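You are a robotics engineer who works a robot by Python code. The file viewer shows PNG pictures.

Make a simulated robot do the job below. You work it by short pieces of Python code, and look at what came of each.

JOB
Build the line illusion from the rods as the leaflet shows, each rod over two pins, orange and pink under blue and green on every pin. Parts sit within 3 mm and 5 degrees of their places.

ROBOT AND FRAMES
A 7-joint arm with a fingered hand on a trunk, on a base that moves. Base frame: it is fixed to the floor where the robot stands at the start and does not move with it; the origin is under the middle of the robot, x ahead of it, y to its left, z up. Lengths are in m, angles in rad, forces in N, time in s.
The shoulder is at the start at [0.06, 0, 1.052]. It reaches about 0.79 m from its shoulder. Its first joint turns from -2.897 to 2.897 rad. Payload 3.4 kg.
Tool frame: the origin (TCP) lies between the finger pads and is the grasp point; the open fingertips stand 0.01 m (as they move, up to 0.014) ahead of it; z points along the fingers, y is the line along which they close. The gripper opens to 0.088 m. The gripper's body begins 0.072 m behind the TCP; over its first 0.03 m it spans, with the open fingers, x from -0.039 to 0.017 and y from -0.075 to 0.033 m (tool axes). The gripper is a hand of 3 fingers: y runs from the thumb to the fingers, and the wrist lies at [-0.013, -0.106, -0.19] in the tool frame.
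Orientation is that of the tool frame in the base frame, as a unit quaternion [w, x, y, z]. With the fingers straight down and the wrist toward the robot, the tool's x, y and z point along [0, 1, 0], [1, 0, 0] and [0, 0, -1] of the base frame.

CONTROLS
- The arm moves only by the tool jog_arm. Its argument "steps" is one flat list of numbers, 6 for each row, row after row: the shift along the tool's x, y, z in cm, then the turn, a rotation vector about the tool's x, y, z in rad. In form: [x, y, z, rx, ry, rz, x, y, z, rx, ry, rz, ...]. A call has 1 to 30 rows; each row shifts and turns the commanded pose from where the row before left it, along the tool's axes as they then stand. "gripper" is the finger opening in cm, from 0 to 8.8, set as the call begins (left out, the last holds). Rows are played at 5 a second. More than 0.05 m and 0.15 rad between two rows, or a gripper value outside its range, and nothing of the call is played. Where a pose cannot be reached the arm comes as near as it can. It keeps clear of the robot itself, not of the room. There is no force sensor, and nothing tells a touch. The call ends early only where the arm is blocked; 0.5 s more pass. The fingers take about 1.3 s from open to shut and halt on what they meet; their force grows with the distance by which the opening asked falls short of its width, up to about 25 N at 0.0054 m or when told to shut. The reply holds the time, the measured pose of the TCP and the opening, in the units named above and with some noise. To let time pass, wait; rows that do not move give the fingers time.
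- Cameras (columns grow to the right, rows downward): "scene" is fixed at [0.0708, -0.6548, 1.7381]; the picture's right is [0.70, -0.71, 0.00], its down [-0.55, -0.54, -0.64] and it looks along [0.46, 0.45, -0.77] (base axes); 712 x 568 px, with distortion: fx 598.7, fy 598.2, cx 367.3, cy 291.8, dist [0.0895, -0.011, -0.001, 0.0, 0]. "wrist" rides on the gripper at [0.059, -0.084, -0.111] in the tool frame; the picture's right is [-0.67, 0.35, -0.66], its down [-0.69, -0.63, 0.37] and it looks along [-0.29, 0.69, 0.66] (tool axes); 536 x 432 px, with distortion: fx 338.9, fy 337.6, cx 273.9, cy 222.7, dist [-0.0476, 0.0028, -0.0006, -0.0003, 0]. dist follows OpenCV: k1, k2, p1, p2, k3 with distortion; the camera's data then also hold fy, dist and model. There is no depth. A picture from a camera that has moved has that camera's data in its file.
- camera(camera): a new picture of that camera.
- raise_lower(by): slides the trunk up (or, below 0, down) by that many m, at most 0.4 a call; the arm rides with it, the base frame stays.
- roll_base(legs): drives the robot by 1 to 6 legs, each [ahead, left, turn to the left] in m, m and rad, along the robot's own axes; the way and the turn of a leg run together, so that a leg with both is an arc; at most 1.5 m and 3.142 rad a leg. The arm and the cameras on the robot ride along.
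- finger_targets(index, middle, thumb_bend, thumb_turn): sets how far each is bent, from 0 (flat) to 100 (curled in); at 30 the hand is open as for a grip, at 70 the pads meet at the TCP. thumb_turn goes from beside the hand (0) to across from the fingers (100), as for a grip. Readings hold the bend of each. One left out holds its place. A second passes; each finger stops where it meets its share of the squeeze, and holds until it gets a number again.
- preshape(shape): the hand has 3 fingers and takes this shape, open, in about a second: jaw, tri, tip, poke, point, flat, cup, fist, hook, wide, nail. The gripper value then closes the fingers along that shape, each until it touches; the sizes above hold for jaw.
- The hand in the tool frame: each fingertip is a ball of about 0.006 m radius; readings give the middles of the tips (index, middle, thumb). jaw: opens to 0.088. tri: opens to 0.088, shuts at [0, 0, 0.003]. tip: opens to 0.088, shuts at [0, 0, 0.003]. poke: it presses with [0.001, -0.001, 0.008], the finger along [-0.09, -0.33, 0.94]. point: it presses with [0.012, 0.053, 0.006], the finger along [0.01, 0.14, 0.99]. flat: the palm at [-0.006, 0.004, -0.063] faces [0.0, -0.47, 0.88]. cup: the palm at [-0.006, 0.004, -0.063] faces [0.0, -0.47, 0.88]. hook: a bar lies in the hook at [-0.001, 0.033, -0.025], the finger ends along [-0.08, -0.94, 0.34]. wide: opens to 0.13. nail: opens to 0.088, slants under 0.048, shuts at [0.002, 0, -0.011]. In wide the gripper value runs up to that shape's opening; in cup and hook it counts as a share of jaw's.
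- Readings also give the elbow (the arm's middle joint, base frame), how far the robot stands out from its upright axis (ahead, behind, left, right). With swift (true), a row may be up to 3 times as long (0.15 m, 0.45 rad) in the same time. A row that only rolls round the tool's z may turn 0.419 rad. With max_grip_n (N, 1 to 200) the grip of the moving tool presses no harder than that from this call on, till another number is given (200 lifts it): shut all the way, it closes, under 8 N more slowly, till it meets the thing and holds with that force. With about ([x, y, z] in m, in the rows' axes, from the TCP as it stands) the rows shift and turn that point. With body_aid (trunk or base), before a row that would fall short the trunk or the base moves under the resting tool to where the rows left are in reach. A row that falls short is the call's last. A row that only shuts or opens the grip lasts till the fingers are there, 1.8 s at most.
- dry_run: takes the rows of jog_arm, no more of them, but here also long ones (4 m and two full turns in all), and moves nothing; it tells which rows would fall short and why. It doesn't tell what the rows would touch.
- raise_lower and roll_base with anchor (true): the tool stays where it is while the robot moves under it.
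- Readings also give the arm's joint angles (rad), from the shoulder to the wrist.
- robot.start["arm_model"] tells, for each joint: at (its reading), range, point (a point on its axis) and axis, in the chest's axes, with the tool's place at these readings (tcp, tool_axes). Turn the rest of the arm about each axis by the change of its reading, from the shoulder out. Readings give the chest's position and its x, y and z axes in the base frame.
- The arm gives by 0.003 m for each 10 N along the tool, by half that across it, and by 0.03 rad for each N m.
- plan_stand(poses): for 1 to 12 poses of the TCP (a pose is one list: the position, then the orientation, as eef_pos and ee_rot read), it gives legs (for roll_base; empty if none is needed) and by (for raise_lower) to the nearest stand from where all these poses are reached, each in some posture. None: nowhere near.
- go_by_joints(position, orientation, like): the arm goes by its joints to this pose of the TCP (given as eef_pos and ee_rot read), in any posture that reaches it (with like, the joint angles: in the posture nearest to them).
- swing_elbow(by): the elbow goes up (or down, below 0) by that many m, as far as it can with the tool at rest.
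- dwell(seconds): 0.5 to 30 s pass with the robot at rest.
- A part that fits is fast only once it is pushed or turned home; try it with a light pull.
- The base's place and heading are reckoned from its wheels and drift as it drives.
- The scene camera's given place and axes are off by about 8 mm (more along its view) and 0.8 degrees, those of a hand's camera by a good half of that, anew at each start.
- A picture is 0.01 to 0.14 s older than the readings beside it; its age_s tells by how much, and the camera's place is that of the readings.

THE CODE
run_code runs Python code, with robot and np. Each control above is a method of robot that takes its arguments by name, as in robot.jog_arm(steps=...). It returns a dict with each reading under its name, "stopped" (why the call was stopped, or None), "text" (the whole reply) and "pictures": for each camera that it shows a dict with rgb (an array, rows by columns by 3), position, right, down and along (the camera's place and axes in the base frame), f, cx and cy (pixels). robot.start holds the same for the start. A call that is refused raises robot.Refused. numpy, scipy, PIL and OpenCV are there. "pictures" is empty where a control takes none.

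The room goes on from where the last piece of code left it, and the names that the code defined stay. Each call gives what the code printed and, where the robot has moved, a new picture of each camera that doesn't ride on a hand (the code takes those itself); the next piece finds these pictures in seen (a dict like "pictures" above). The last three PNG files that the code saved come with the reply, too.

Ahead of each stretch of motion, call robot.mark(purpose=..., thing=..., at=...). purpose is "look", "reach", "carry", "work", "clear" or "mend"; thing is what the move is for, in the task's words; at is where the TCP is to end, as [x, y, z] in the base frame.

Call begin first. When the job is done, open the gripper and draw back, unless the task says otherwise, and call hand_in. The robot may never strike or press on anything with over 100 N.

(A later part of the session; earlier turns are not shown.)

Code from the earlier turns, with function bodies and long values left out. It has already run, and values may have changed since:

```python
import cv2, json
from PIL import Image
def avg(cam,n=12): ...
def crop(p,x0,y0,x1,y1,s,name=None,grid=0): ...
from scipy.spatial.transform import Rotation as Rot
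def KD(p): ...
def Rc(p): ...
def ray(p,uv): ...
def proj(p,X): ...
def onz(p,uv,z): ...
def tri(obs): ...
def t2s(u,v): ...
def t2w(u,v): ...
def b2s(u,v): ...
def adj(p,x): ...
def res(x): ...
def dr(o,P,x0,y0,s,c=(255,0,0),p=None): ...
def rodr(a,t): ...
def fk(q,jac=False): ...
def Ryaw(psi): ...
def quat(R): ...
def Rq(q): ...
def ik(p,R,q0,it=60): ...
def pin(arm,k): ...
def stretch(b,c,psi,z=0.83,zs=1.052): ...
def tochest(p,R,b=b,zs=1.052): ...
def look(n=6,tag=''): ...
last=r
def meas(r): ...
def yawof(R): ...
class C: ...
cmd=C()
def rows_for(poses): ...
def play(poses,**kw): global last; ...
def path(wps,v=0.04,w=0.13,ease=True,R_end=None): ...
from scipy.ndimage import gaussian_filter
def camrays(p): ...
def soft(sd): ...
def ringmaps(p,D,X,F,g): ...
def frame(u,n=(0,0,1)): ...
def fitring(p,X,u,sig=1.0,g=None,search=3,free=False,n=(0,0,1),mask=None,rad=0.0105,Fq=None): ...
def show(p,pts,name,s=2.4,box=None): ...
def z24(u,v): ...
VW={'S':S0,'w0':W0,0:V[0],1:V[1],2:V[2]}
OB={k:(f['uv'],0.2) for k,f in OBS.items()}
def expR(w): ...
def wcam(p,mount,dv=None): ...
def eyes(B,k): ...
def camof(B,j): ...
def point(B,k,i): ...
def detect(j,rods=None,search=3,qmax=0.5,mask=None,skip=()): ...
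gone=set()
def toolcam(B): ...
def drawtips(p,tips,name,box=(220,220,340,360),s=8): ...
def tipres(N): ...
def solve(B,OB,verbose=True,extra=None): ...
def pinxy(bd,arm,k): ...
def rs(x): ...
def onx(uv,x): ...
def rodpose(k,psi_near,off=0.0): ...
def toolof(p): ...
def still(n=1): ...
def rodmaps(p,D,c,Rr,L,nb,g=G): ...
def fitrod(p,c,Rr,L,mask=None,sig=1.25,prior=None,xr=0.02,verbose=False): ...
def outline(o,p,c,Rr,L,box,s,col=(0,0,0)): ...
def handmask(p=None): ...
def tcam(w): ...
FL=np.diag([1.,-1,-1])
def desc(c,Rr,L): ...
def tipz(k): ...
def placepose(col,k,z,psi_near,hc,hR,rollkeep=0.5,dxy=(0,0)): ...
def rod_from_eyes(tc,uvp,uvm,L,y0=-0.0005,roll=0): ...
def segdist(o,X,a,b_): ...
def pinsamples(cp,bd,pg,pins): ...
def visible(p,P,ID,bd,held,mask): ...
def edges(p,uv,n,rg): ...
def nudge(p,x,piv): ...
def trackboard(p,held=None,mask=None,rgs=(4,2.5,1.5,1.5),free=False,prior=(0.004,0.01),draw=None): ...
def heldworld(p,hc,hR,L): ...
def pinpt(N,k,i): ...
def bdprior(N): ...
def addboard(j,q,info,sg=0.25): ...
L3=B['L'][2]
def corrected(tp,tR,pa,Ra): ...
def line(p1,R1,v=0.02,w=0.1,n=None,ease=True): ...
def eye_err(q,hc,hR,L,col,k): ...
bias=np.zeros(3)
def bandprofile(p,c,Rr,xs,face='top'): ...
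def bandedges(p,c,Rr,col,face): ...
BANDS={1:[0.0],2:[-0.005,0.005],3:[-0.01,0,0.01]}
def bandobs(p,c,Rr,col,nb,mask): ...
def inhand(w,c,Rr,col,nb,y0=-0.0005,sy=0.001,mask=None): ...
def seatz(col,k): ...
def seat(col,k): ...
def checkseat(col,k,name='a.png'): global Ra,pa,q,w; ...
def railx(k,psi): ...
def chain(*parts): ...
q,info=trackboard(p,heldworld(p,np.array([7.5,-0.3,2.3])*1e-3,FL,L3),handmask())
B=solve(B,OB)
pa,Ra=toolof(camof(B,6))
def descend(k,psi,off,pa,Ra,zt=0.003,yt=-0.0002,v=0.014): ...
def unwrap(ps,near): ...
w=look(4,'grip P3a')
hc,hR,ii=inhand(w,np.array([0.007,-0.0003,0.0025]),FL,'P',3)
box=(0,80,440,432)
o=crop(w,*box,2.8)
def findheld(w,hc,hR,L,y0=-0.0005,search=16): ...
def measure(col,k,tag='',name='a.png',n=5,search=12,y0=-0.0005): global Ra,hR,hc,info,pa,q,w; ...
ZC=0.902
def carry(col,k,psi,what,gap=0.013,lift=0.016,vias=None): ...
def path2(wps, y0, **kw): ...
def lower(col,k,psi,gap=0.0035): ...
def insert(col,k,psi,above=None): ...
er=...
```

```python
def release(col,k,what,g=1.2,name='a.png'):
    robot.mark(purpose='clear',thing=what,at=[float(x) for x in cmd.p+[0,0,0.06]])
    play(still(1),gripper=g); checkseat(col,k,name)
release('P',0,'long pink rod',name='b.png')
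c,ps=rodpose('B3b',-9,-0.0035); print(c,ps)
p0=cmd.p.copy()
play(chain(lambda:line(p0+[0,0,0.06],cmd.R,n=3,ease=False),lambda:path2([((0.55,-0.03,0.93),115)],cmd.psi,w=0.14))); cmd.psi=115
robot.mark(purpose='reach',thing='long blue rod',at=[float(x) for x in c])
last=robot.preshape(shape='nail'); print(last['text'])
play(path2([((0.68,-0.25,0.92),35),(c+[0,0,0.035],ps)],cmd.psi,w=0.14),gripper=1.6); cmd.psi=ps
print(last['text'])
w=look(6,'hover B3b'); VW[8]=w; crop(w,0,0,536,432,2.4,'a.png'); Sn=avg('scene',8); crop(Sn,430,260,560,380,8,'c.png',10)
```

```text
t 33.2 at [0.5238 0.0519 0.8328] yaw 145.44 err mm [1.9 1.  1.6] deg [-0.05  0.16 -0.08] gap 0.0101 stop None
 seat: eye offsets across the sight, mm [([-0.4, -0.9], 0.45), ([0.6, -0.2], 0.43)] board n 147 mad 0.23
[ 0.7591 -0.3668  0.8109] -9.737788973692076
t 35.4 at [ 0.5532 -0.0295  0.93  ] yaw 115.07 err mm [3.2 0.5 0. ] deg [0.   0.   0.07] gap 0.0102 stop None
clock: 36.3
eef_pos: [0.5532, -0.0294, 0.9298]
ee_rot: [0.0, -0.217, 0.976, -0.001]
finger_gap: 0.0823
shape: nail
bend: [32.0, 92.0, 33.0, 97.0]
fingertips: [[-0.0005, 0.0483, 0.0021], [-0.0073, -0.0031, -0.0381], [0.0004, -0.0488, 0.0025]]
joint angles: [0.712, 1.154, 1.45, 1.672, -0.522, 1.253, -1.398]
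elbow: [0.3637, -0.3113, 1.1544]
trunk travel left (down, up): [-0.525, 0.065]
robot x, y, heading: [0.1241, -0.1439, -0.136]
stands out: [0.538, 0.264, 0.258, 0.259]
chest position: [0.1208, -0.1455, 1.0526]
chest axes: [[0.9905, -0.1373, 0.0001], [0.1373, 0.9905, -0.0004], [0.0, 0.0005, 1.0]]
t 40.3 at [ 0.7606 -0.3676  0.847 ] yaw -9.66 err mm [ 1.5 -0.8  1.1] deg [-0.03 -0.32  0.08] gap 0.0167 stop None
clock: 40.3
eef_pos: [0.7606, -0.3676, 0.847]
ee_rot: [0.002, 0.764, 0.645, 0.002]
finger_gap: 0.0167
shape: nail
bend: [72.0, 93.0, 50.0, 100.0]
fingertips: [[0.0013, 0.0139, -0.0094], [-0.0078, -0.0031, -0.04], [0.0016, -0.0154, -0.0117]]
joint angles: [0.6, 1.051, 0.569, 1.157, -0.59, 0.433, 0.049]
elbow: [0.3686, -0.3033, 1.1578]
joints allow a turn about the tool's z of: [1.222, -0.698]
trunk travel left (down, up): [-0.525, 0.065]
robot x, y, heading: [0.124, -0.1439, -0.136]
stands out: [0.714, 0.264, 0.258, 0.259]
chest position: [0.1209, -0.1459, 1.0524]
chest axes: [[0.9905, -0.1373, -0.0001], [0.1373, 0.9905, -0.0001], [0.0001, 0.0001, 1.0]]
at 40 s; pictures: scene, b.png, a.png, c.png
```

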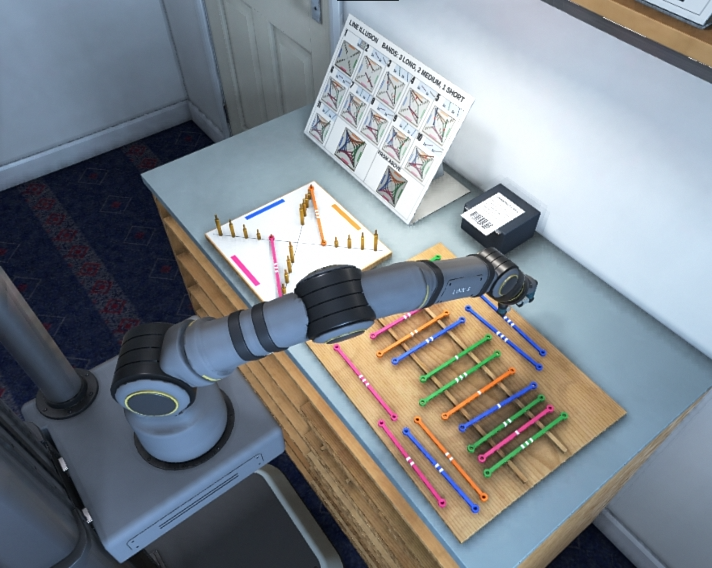

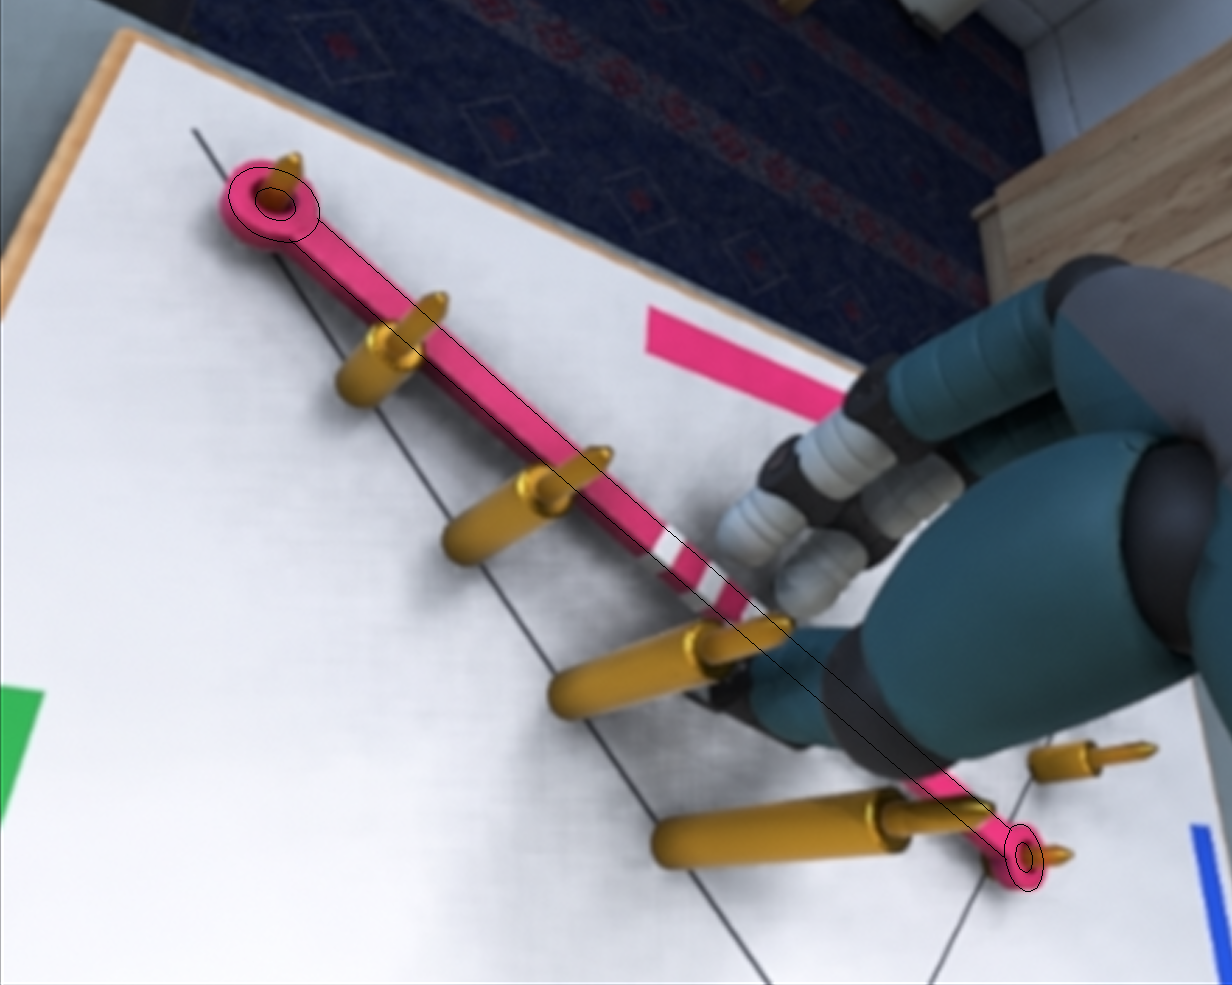

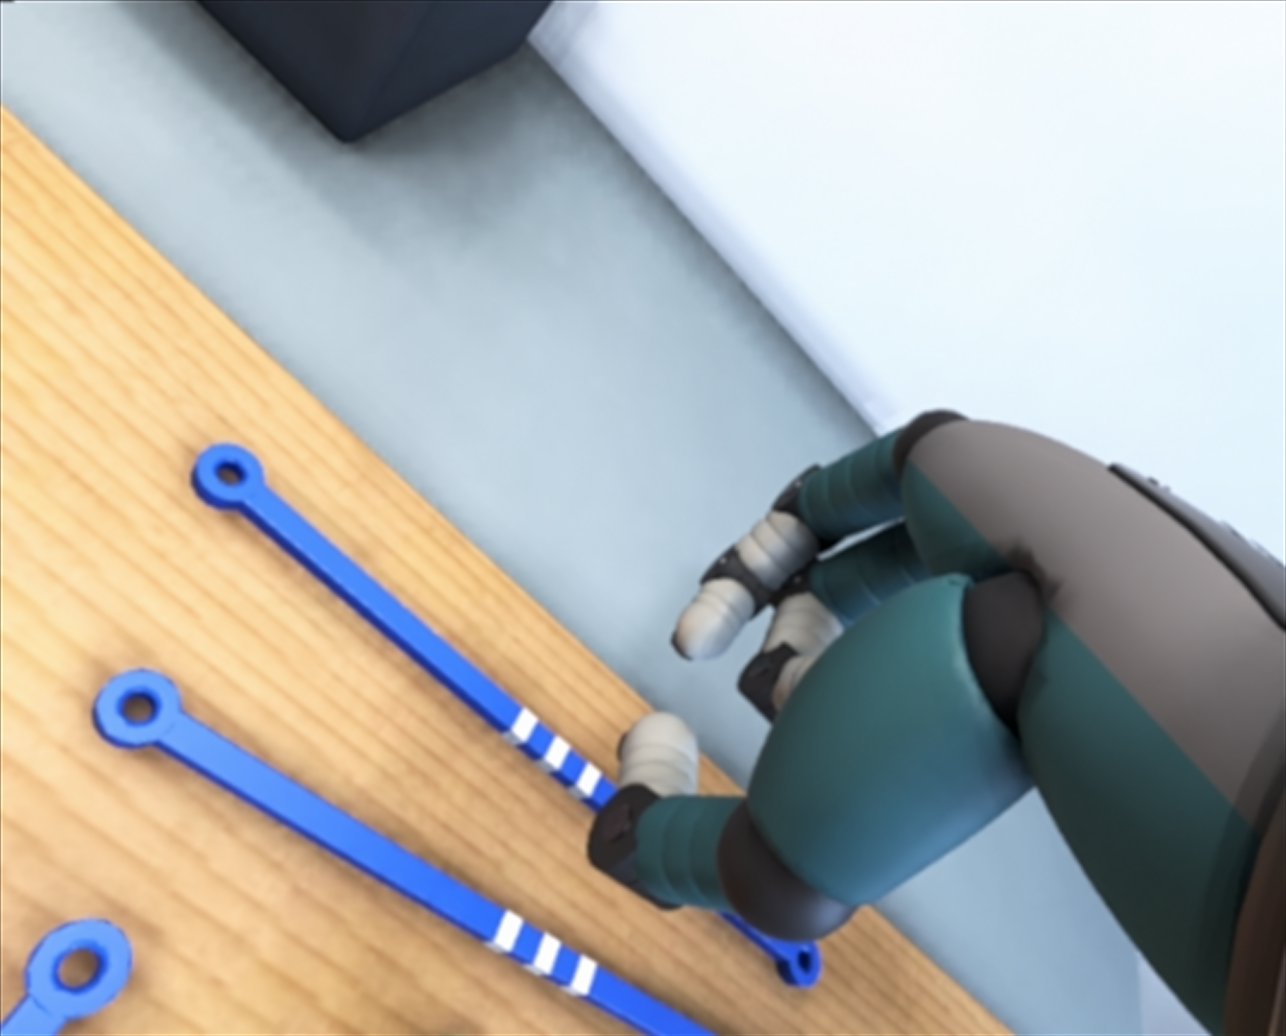

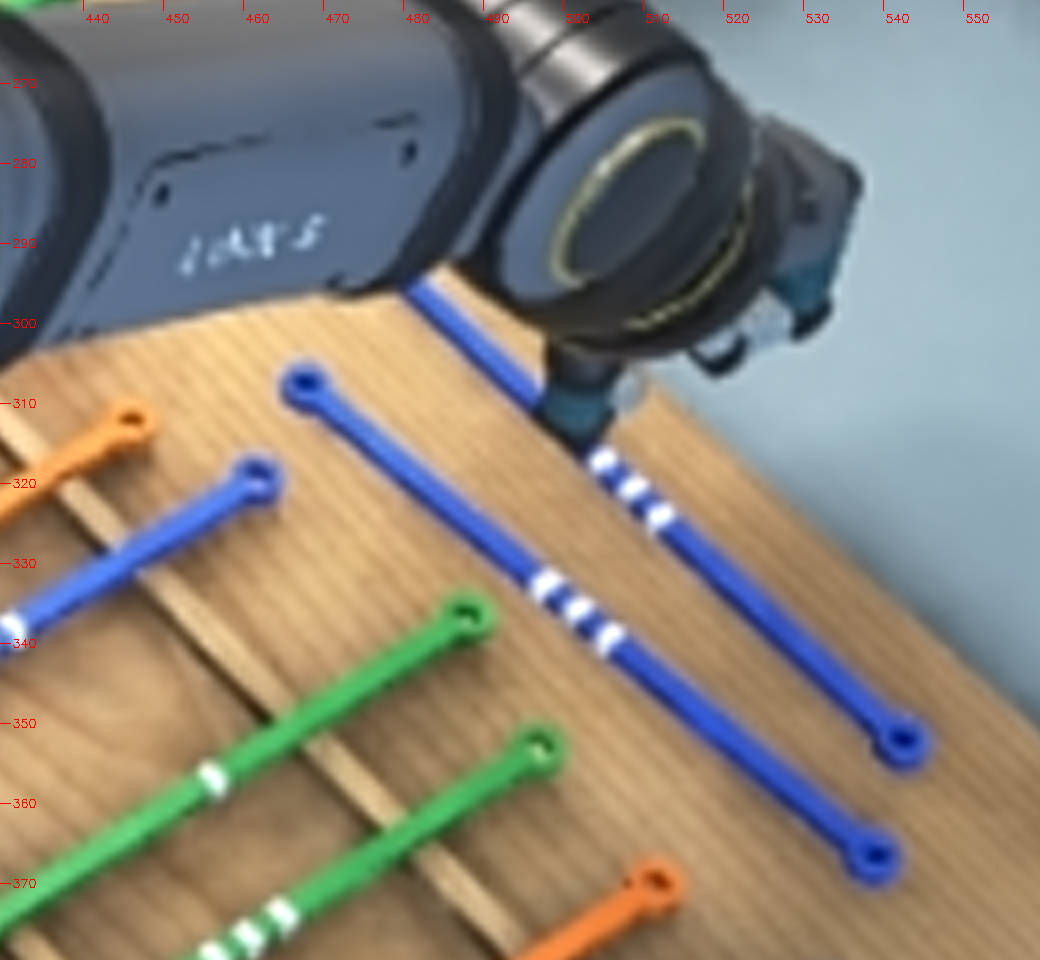

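```python
def nailmask():
    m=np.zeros((432,536),np.uint8)
    poly=np.array([(600,690),(690,550),(790,465),(940,400),(1286,560),(1286,1036),(1190,1036),(1025,800),(850,930),(780,950),(650,915),(580,860)])/2.4
    cv2.fillPoly(m,[poly.astype(np.int32)],1); return m>0
print(detect(8,search=6,mask=nailmask()))
B=solve(B,OB,verbose=False); p=camof(B,8); pa,Ra=toolof(p); print((pa-cmd.p)*1000,B['dv'][8],(eyes(B,'B3b')-pa)@Ra*1000)
Sx=camof(B,'S'); tc=toolcam(B)
box=(480,280,540,330); o=crop(Sn,*box,20,grid=5)
for uv,col in (((264,347),(255,0,0)),((329,360),(255,255,0))):
    P=np.array([onx(uv,x)[0] for x in (-0.002,0.002,0.006,0.01)]); print(P*1000)
    for u_ in proj(Sx,pa+P@Ra.T): cv2.circle(o,tuple(((u_-box[:2]+0.5)*20).astype(int).tolist()),4,col,-1)
for u_ in proj(Sx,pa+np.array(last['fingertips'])@Ra.T): cv2.circle(o,tuple(((u_-box[:2]+0.5)*20).astype(int).tolist()),4,(0,255,0),-1)
Image.fromarray(o).save('a.png')
drawtips(w,last['fingertips'],'b.png',(230,200,450,410),5.5)
```

```text
[('B2a', 1, 0.17), ('B3a', 0, 0.17), ('B3b', 0, 0.12), ('B3b', 1, 0.15)]
[ 1.1222 -1.7944  0.7838] [-0.0004 -0.0001  0.0006 -0.     -0.0005  0.0022] [[ 86.6317  -1.7901  35.8062]
 [-90.4549  -1.989   35.7689]]
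[[ -2.     -28.4739  -8.7486]
 [  2.     -32.0009 -15.1231]
 [  6.     -35.5279 -21.4976]
 [ 10.     -39.055  -27.872 ]]
[[ -2.     -38.3635 -45.575 ]
 [  2.     -41.3099 -49.7871]
 [  6.     -44.2562 -53.9992]
 [ 10.     -47.2025 -58.2113]]
at 40 s; pictures: a.png, b.png
```

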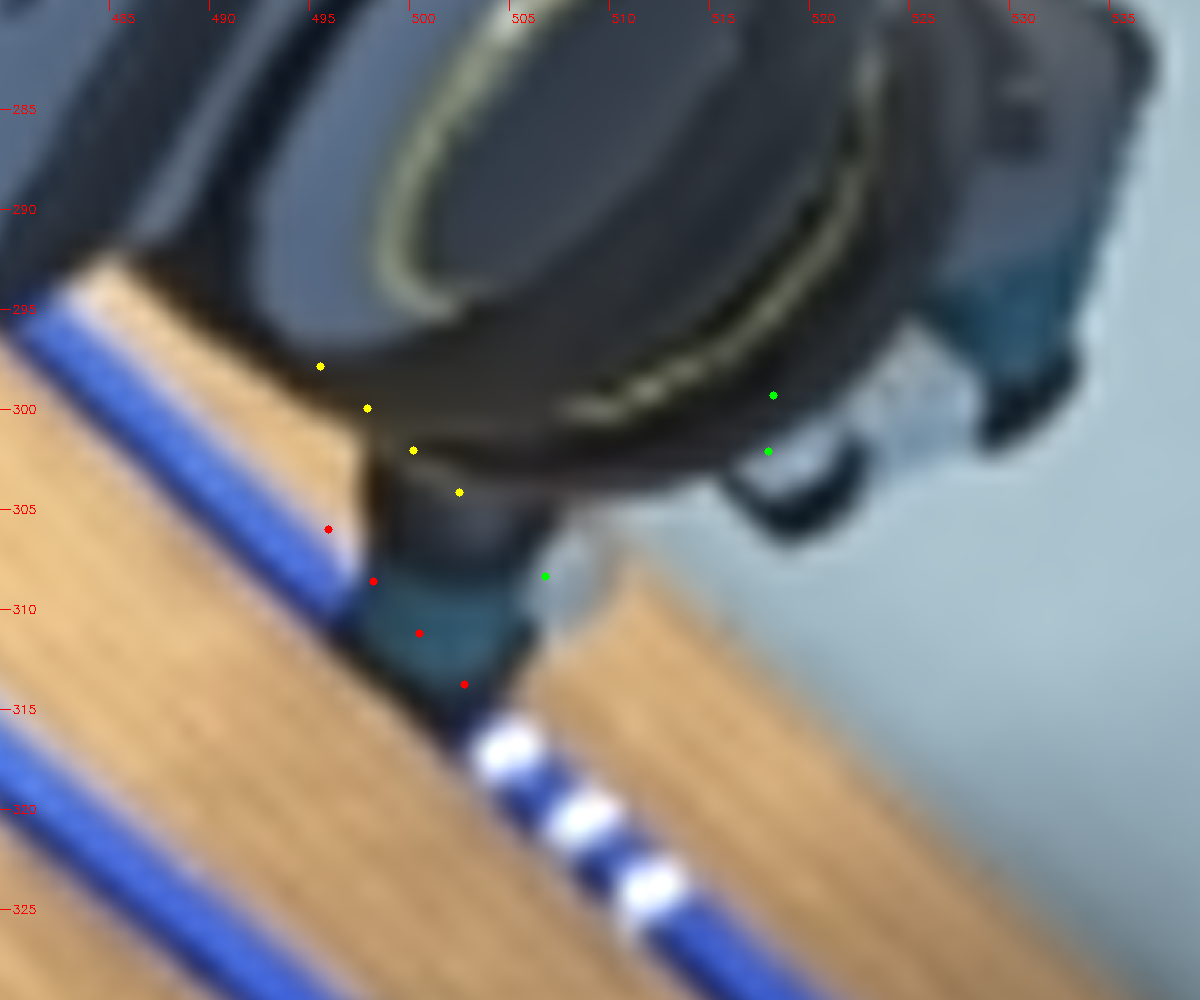

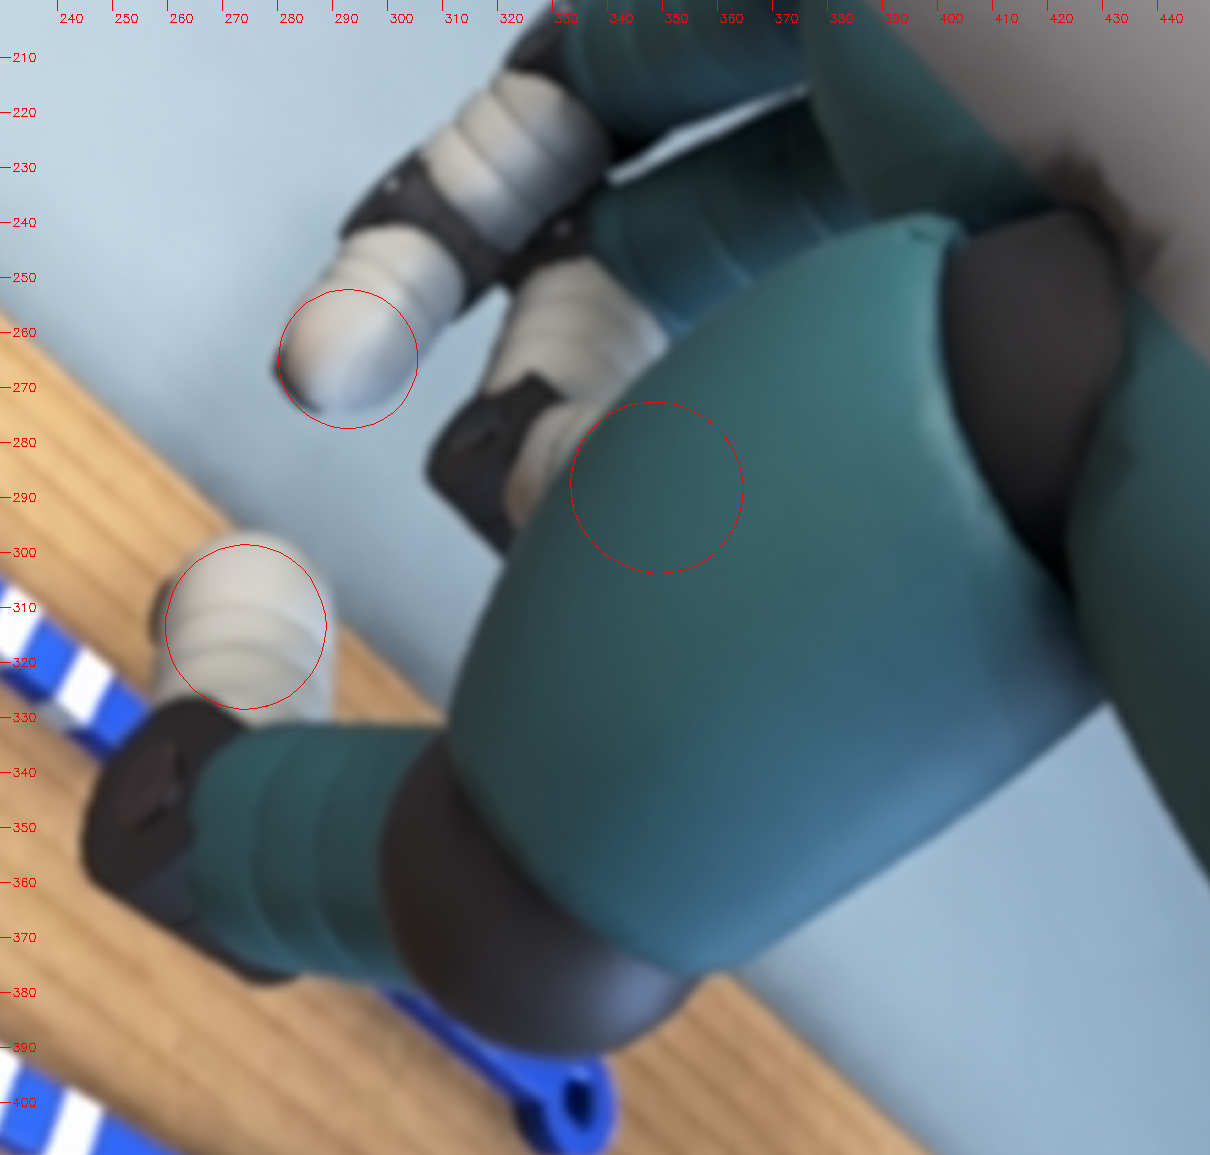

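```python
c,ps=rodpose('B3b',-9,-0.0045); R=Ryaw(ps); tp=c-R@[0,-0.0018,0]; tp[2]=B['z'][0]-0.002-0.0045
cp_=cmd.p+(tp-pa); d=cp_-cmd.p; p0=cmd.p.copy(); cR_=Ryaw(yawof(cmd.R)+ps-yawof(Ra))
play([(p0+d*[0.7,0.7,0.3],cR_),(p0+d*[1,1,0.65],cR_),(p0+d*[1,1,0.88],cR_),(cp_,cR_)],gripper=1.25)
print(last['fingertips'],last['bend'])
w=look(5,'pre B3b'); c_,R_,ii=inhand(w,np.array([-0.0045,-0.0018,-0.0065]),FL,'B',3,y0=-0.0018,sy=0.002,mask=nailmask()); print(desc(c_,R_,L3),ii)
box=(60,100,440,432); o=crop(w,*box,3.2); Image.fromarray(o).save('a.png')
Sn=avg('scene',6); crop(Sn,470,280,560,360,12,'c.png',10)
```

```text
t 41.4 at [ 0.7607 -0.3648  0.8046] yaw -9.65 err mm [ 1.  -0.5  1. ] deg [-0.19 -0.31  0.15] gap 0.0134 stop None
[[0.0023, 0.0132, -0.0105], [-0.0078, -0.0031, -0.04], [0.002, -0.0133, -0.0109]] [72.0, 93.0, 50.0, 100.0]
c [-4.9 -3.  -7.6] roll/pitch/yaw [-1.06  0.5  -0.3 ] ends [-93.4  -2.5  -6.9  83.7  -3.4  -8.4] {'q': [0.16, 0.14, 0.09, 0.1, 0.09, 0.09, 0.09, 0.08], 'bands': 0, 'res': [0.1, -0.6], 'uv': [396.5, 401.1, 132.2, 156.9]}
at 41 s; pictures: scene, a.png, c.png
```

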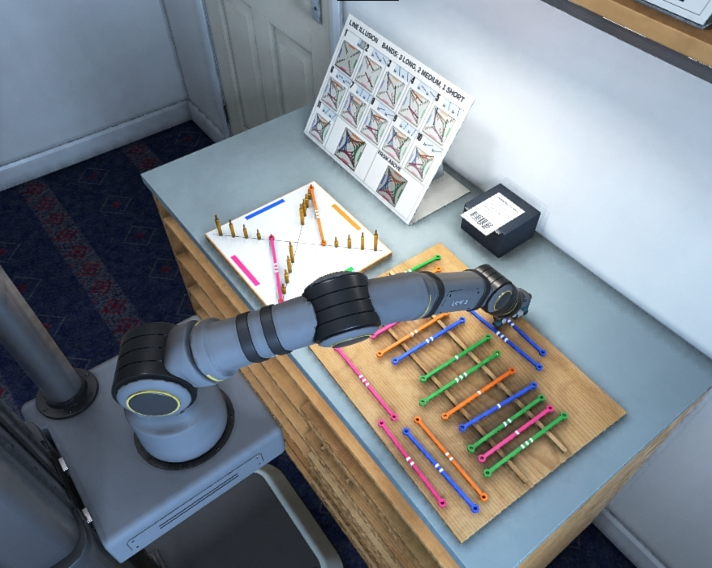

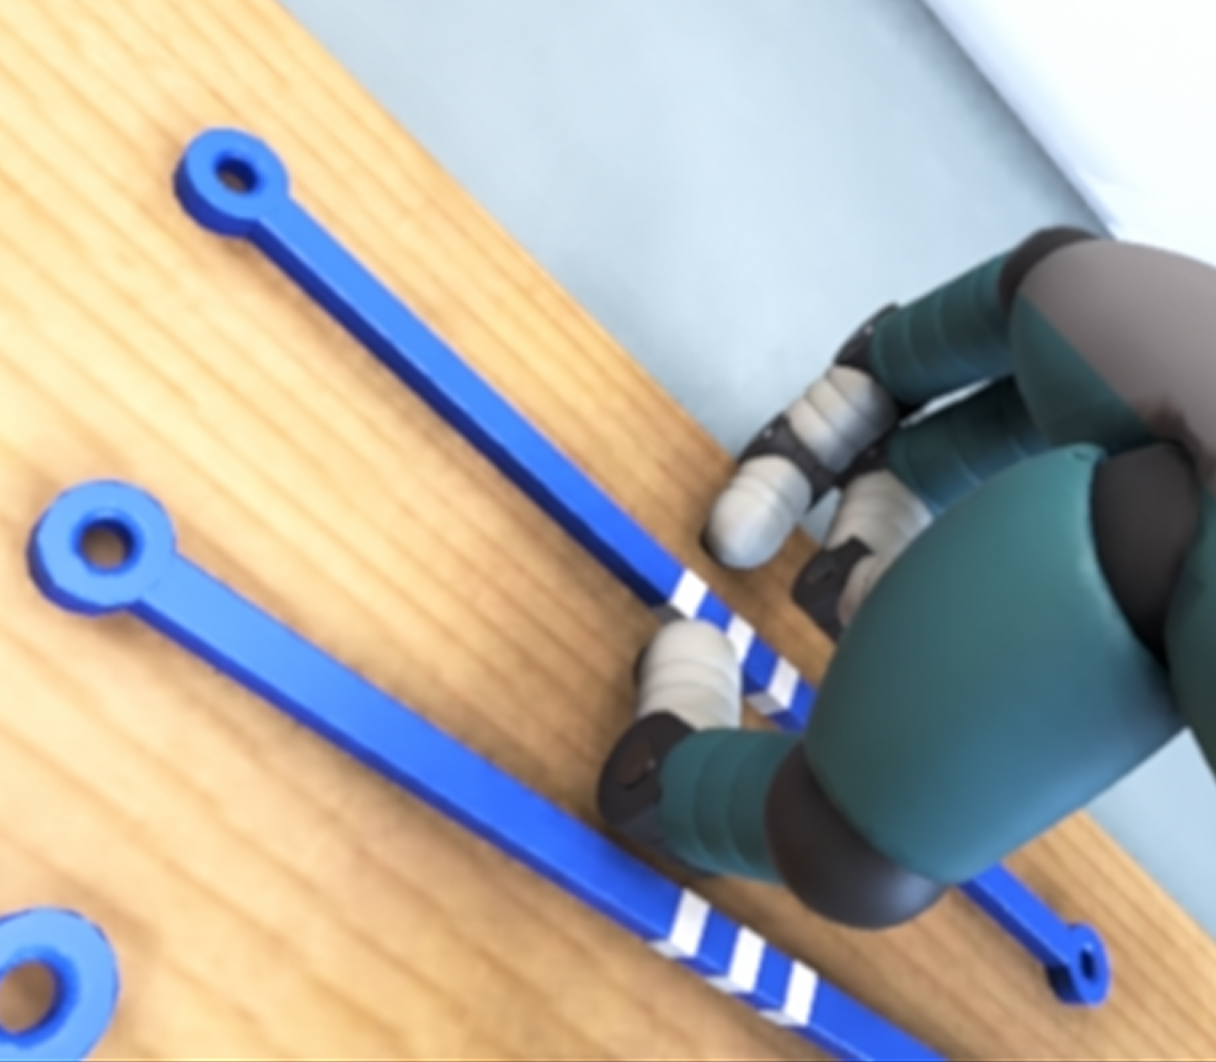

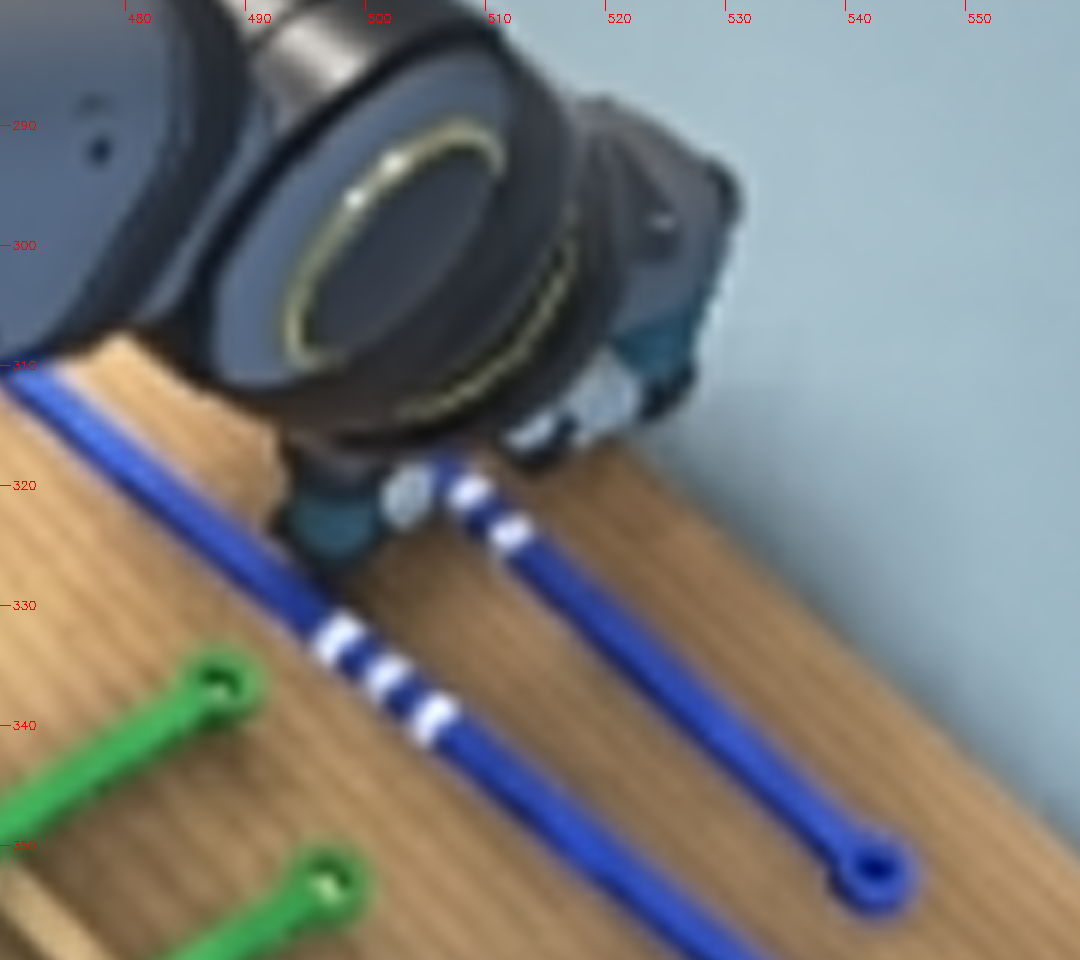

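```python
play([(cmd.p+[0,0,-0.0015]+cmd.R@[0,-0.0005,0],cmd.R)]); print(last['fingertips'])
play(still(1),gripper=0,max_grip_n=5); print(last['fingertips'])
w=look(3,'grip B3b'); crop(w,60,100,440,432,2.5,'b.png')
robot.mark(purpose='carry',thing='long blue rod',at=[0.65,0.146,0.825])
play(line(cmd.p+[0,0,0.024],cmd.R,n=3,ease=False)); print(last['fingertips'])
w=look(5,'lift B3b'); crop(w,60,100,440,432,3.2,'a.png')
```

```text
t 42.2 at [ 0.7615 -0.3656  0.8027] yaw -9.65 err mm [ 2.3 -1.4  0.6] deg [-0.19 -0.31  0.15] gap 0.0133 stop None
[[0.002, 0.0119, -0.0111], [-0.0078, -0.0031, -0.04], [0.0013, -0.0133, -0.0112]]
t 43.1 at [ 0.7615 -0.3653  0.8027] yaw -9.65 err mm [ 2.3 -1.1  0.6] deg [-0.19 -0.31  0.15] gap 0.0031 stop None
[[0.0033, 0.006, -0.0108], [-0.0078, -0.0031, -0.04], [0.0015, -0.0091, -0.0109]]
t 44.3 at [ 0.7621 -0.3658  0.8272] yaw -9.65 err mm [ 2.9 -1.6  1.1] deg [-0.19 -0.31  0.15] gap 0.0012 stop None
[[0.0027, 0.0063, -0.0101], [-0.0067, -0.0018, -0.0477], [0.0018, -0.009, -0.0122]]
at 44 s; pictures: scene, b.png, a.png
```

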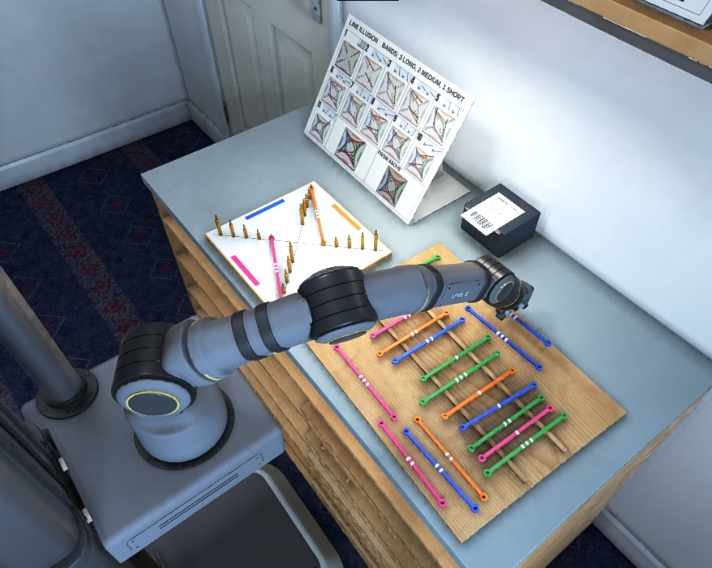

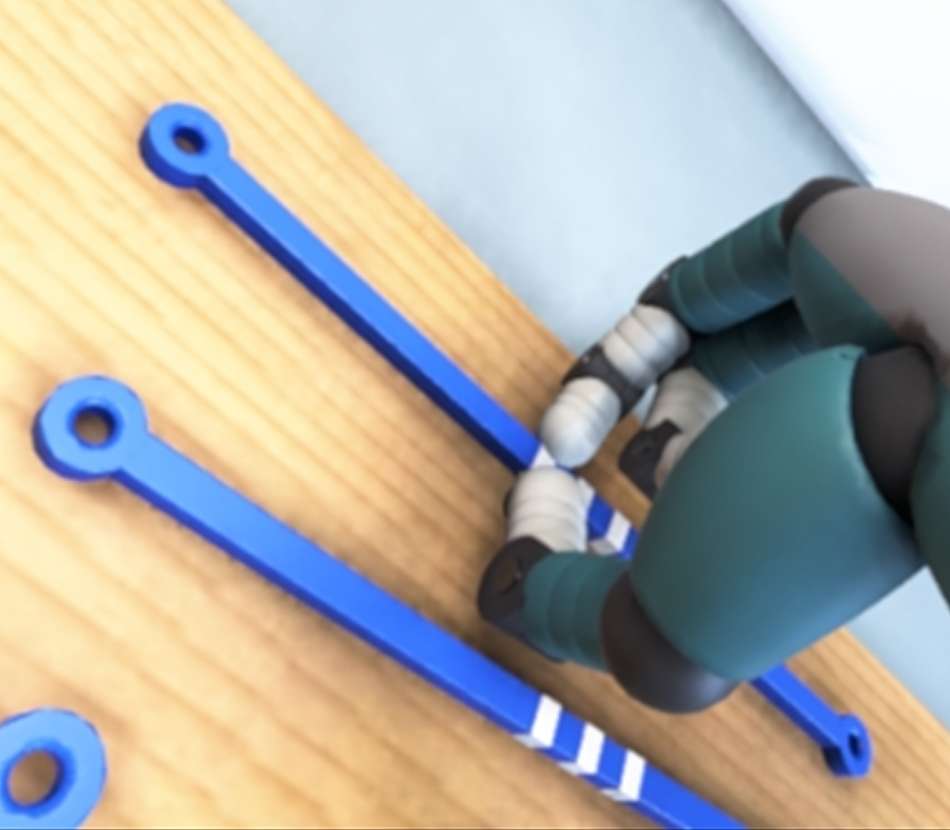

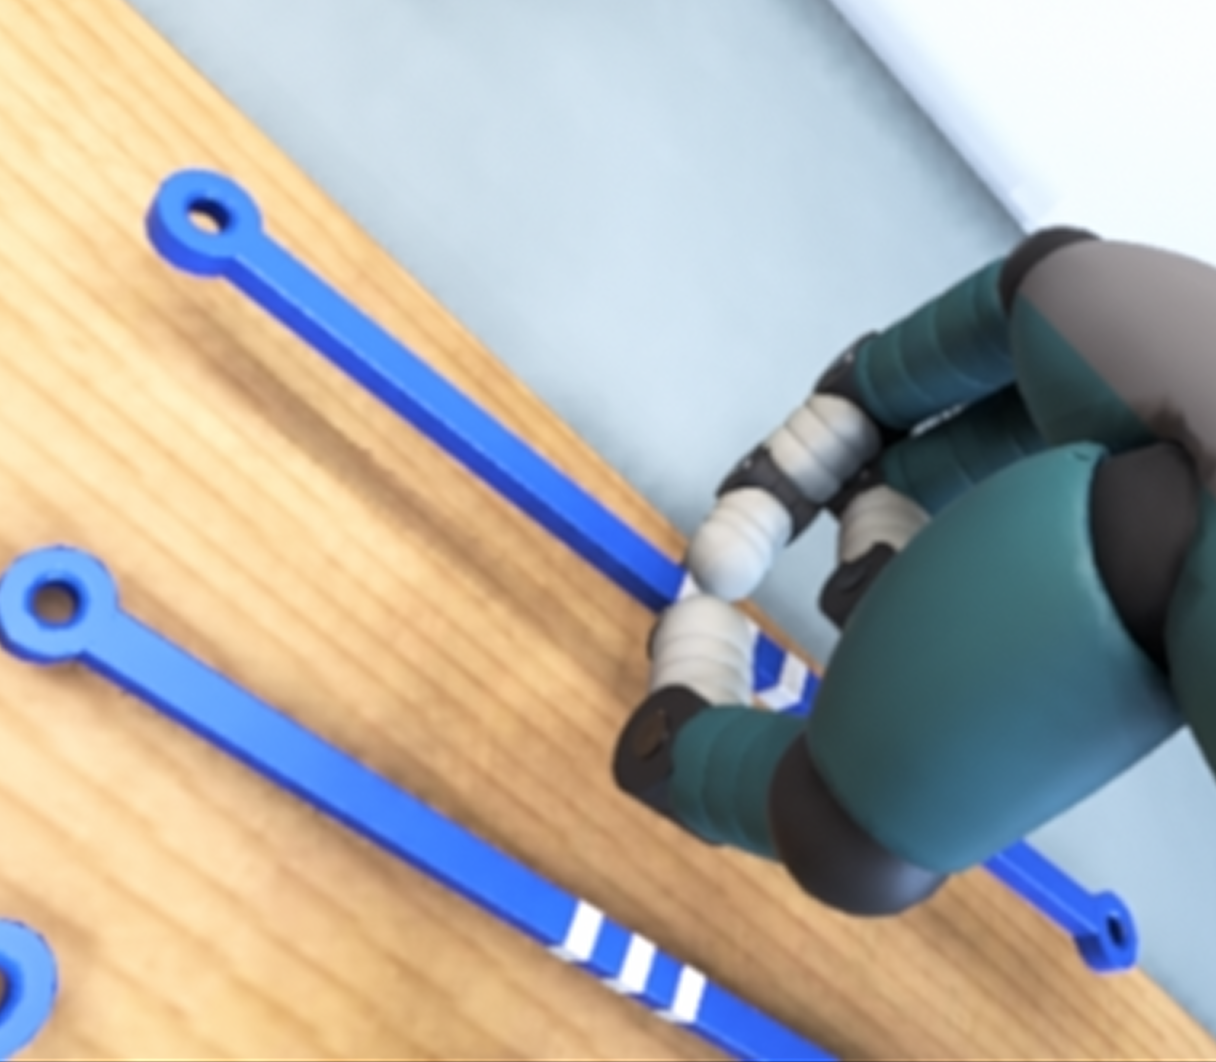

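```python
def jawmask():
    m=np.zeros((432,536),np.uint8)
    poly=np.array([(595,660),(660,560),(750,485),(940,400),(1286,560),(1286,1036),(1190,1036),(1020,775),(780,850),(665,830),(580,790),(585,730)])/2.4
    cv2.fillPoly(m,[poly.astype(np.int32)],1); return m>0
def nailmask():
    m=np.zeros((432,536),np.uint8)
    poly=np.array([(625,690),(680,570),(780,480),(940,400),(1286,560),(1286,1036),(1190,1036),(1025,800),(845,915),(780,935),(665,885),(595,830)])/2.4
    cv2.fillPoly(m,[poly.astype(np.int32)],1); return m>0
MODE='nail'
def handmask(p=None): return nailmask() if MODE=='nail' else jawmask()
def bandobs(p,c,Rr,col,nb,mask):
    out=[]; ch={'O':2,'P':1,'G':0,'B':0}[col]; o=Rr.T@(p['position']-c); sg=np.sign(o[1])
    for x0 in BANDS[nb]:
        xt=(c+Rr[:,0]*x0)[0]
        if not(xt>0.0085 or (MODE=='nail' and -0.0165<xt<-0.011)): continue
        for face in('top','side'):
            xs=x0+np.arange(-0.004,0.004,0.0001); I=bandprofile(p,c,Rr,xs,face); g=gaussian_filter(I[:,ch],3,order=1,mode='nearest')
            i,j=g.argmax(),g.argmin()
            if not(0<i<len(xs)-1 and 0<j<len(xs)-1): continue
            f=lambda i:xs[i]+0.00005*(g[i-1]-g[i+1])/(g[i-1]-2*g[i]+g[i+1]); a,b_=f(i),f(j)
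            if 0.0038<b_-a<0.0048:
                loc=np.array([0,sg*0.0008,0.002]) if face=='top' else np.array([0,sg*0.003,0])
                off=0.0 if face=='top' else 0.00005
                out.append((loc+[x0,0,0],proj(p,c+Rr@(loc+[(a+b_)/2-off,0,0]))[0],0.2 if face=='top' else 0.3))
    return out
hc,hR=rod_from_eyes(tcam(w),(60+204/3.2,100+222/3.2),(60+1106/3.2,100+930/3.2),L3,-0.001); print(desc(hc,hR,L3))
hc,hR,ii=inhand(w,hc,hR,'B',3,y0=-0.001,sy=0.0015); print(desc(hc,hR,L3),ii)
box=(60,100,440,432); o=crop(w,*box,3.2); outline(o,tcam(w),hc,hR,L3,box,3.2,(255,255,0)); Image.fromarray(o).save('a.png')
Sn=avg('scene',6); Sx=camof(B,'S'); Sx['rgb']=Sn['rgb']; e=heldworld(wcam(w,B['M']),hc,hR,L3); f=fitring(Sx,e[0],e[1]-e[0],sig=0.9); print(f['s']*f['m']*1000,f['q'])
```

```text
c [-5.1 -0.8 -6.2] roll/pitch/yaw [-0.08 -3.64 -2.51] ends [-93.4   3.1 -11.8  83.2  -4.6  -0.6]
c [-5.5 -1.8 -7.4] roll/pitch/yaw [ 0.53 -2.47 -3.23] ends [-93.9   3.2 -11.2  82.8  -6.9  -3.6] {'q': [0.23, 0.18, 0.1, 0.08, 0.08, 0.08, 0.08, 0.08], 'bands': 2, 'res': [0.4, -0.8, 0.5, -0.8], 'uv': [405.1, 391.0, 123.7, 169.3]}
[0.276  0.2051] 0.27741802348125677
at 44 s; pictures: a.png
```

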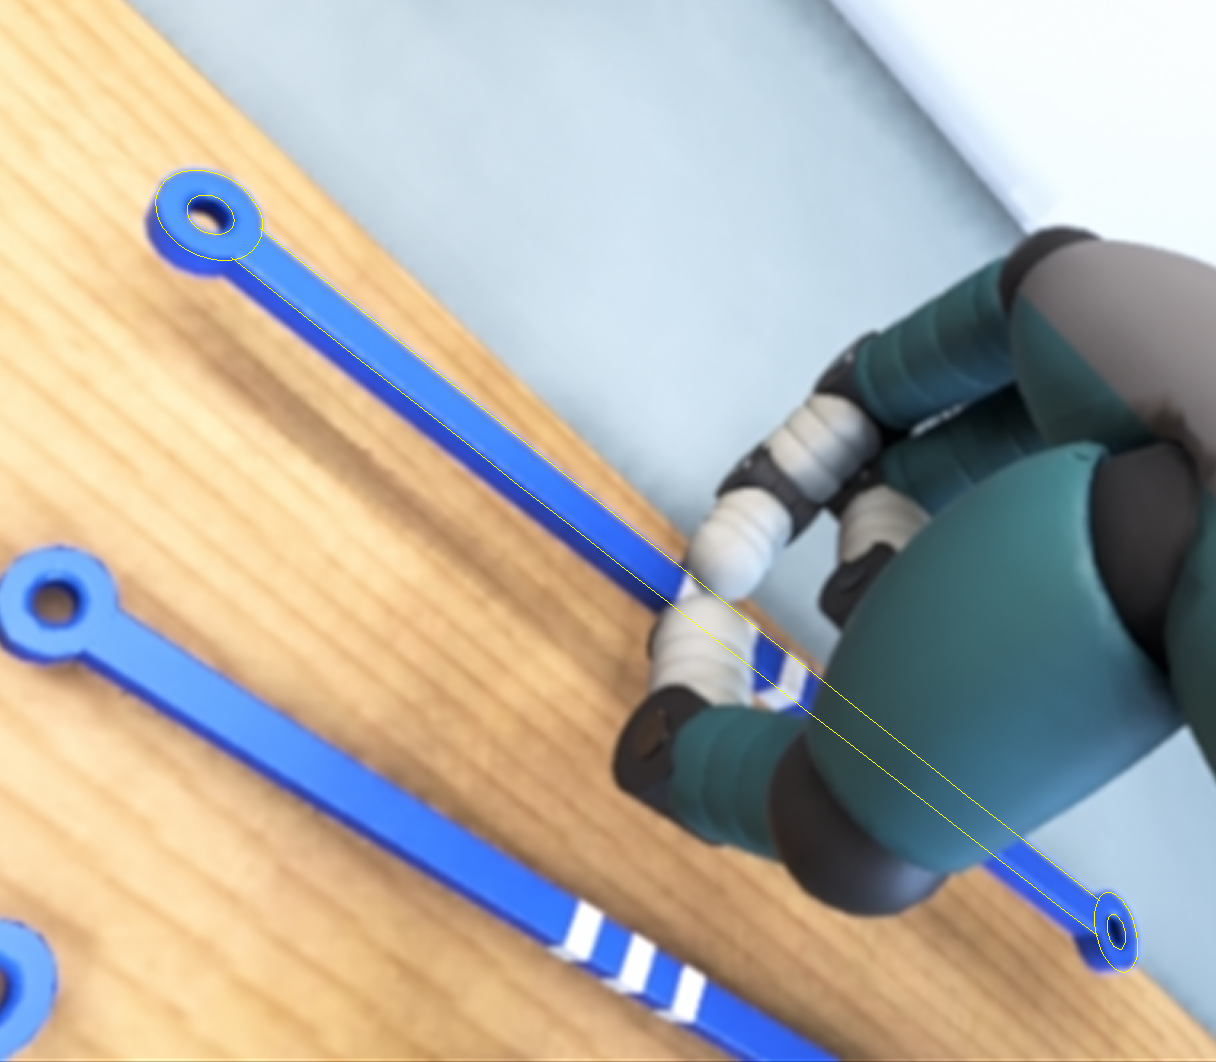

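```python
gone.add('B3b')
def carry(col,k,psi,what,gap=0.013,lift=0.016,vias=None):
    tp,tR=placepose(col,k,tipz(k)+0.002+gap,psi,hc,hR); p0=cmd.p.copy(); y1=unwrap(yawof(tR),psi); y0=unwrap(yawof(cmd.R),cmd.psi)
    robot.mark(purpose='carry',thing=what,at=[float(x) for x in tp-[0,0,gap+0.008]])
    zc=max(ZC+min(0,hc[2]-0.002)*0.6,tp[2]+0.012); d=tp-p0; d[2]=0; D=np.linalg.norm(d)
    wp=vias or [(np.r_[(p0+d*min(0.3,0.05/D))[:2],zc-0.012],y0+(y1-y0)*0.1),(np.r_[(p0+d*0.5)[:2],zc+0.004],y0+(y1-y0)*0.55),(np.r_[(tp-d*0.005/D)[:2],zc-0.004],y1-(y1-y0)*0.015)]
    parts=([lambda:line(p0+[0,0,lift],cmd.R,n=2,ease=False)] if lift else [])+[lambda:path2(wp+[(tp,y1)],y0,R_end=tR)]
    ps_=chain(*parts)
    if len(ps_)<=30:
        t=robot.dry_run(steps=rows_for(ps_))['text']
        if 'every row is in reach' not in t: print(t); raise RuntimeError('reach')
    play(ps_); cmd.psi=y1
carry('B',0,109,'long blue rod',gap=0.016,lift=0); print(last['joint angles'],last['fingertips'])
er=measure('B',0,'B0 high',y0=-0.0012)
```

```text
t 48.8 at [0.646  0.1467 0.8459] yaw 105.87 err mm [ 0.5 -1.2 -1.8] deg [-0.3  -0.11 -0.26] gap 0.0002 stop None
[-0.113, 1.442, 1.211, 0.792, -0.581, 1.213, -1.286] [[0.0033, 0.0047, -0.0097], [-0.0067, -0.0018, -0.0477], [0.0031, -0.009, -0.0105]]
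 hand: c [ -9.5  -2.4 -13. ] roll/pitch/yaw [13.02 -6.19 -5.59] ends [-97.2   7.2 -21.5  78.1 -12.   -4.5] {'q': [0.44, 0.56, 0.23, 0.23, 0.4, 0.36, 0.51, 0.61], 'bands': 0, 'res': [0.6, -2.2], 'uv': [426.6, 385.8, 125.5, 184.5]}
 board: n 144 mad 0.17 x [ 0.82  0.15 -1.75 -0.07 -0.06  0.01] sd [0.03 0.05 0.08 0.11 0.05 0.03] A0A1A2A3A4D0D1D2D3D4
 eye - tip (mm; z = gap): [[2.54, 3.97, 25.4], [5.73, -3.69, 15.41]]  act-cmd [-0.  -0.5 -1. ] [-0.21 -0.27 -0.32]
at 49 s; pictures: scene, a.png
```

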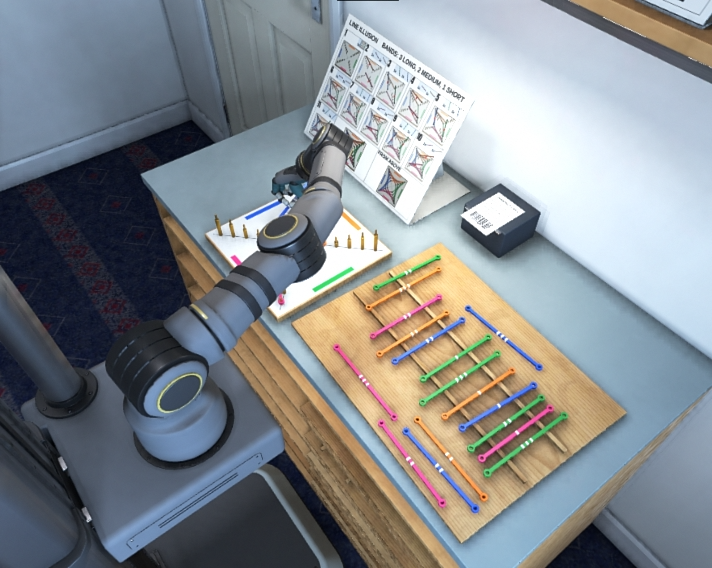

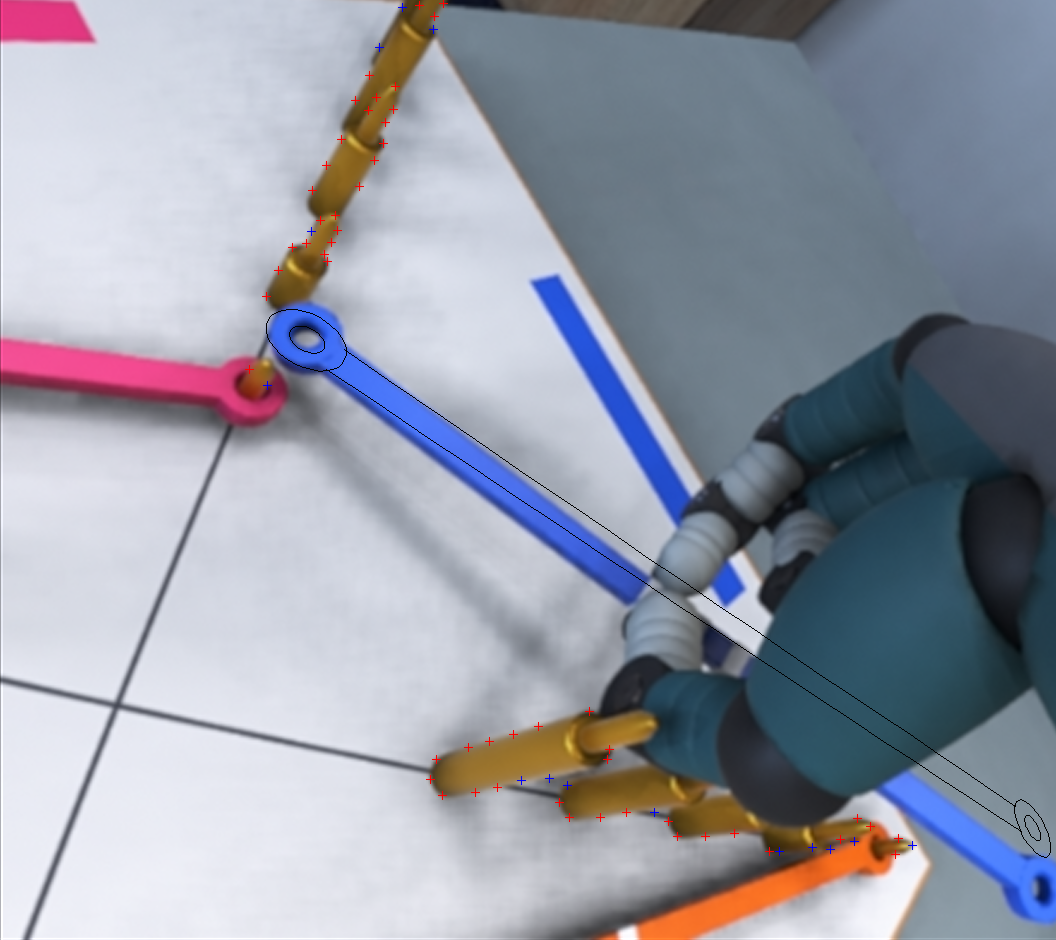

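```python
w=look(4,'B0 high2')
hc,hR=rod_from_eyes(tcam(w),(305/2.4,40+338/2.4),(1037/2.4,40+889/2.4),L3,-0.002); print(desc(hc,hR,L3))
hc,hR,ii=inhand(w,hc,hR,'B',3,y0=-0.002,sy=0.003); print(desc(hc,hR,L3),ii)
box=(80,140,470,432); o=crop(w,*box,3.3); outline(o,tcam(w),hc,hR,L3,box,3.3,(255,255,0)); Image.fromarray(o).save('a.png')
crop(w,240,240,340,340,10,'b.png')
Sn=avg('scene',6); crop(Sn,250,150,340,240,11,'c.png',10)
```

```text
c [-3.4 -2.3 -5.7] roll/pitch/yaw [  0.78 -16.09   5.54] ends [-88.  -10.6 -30.2  81.3   5.9  18.9]
c [-5.1 -3.1 -7.2] roll/pitch/yaw [-19.71 -14.17   1.26] ends [-91.   -8.7 -28.1  80.7   2.5  13.7] {'q': [0.18, 0.41, 0.08, 0.23, 0.21, 0.09, 0.1, 0.1, 0.09], 'bands': 1, 'res': [-2.3, -0.3, 0.5], 'uv': [431.3, 409.6, 127.3, 180.6]}
at 49 s; pictures: a.png, b.png, c.png
```

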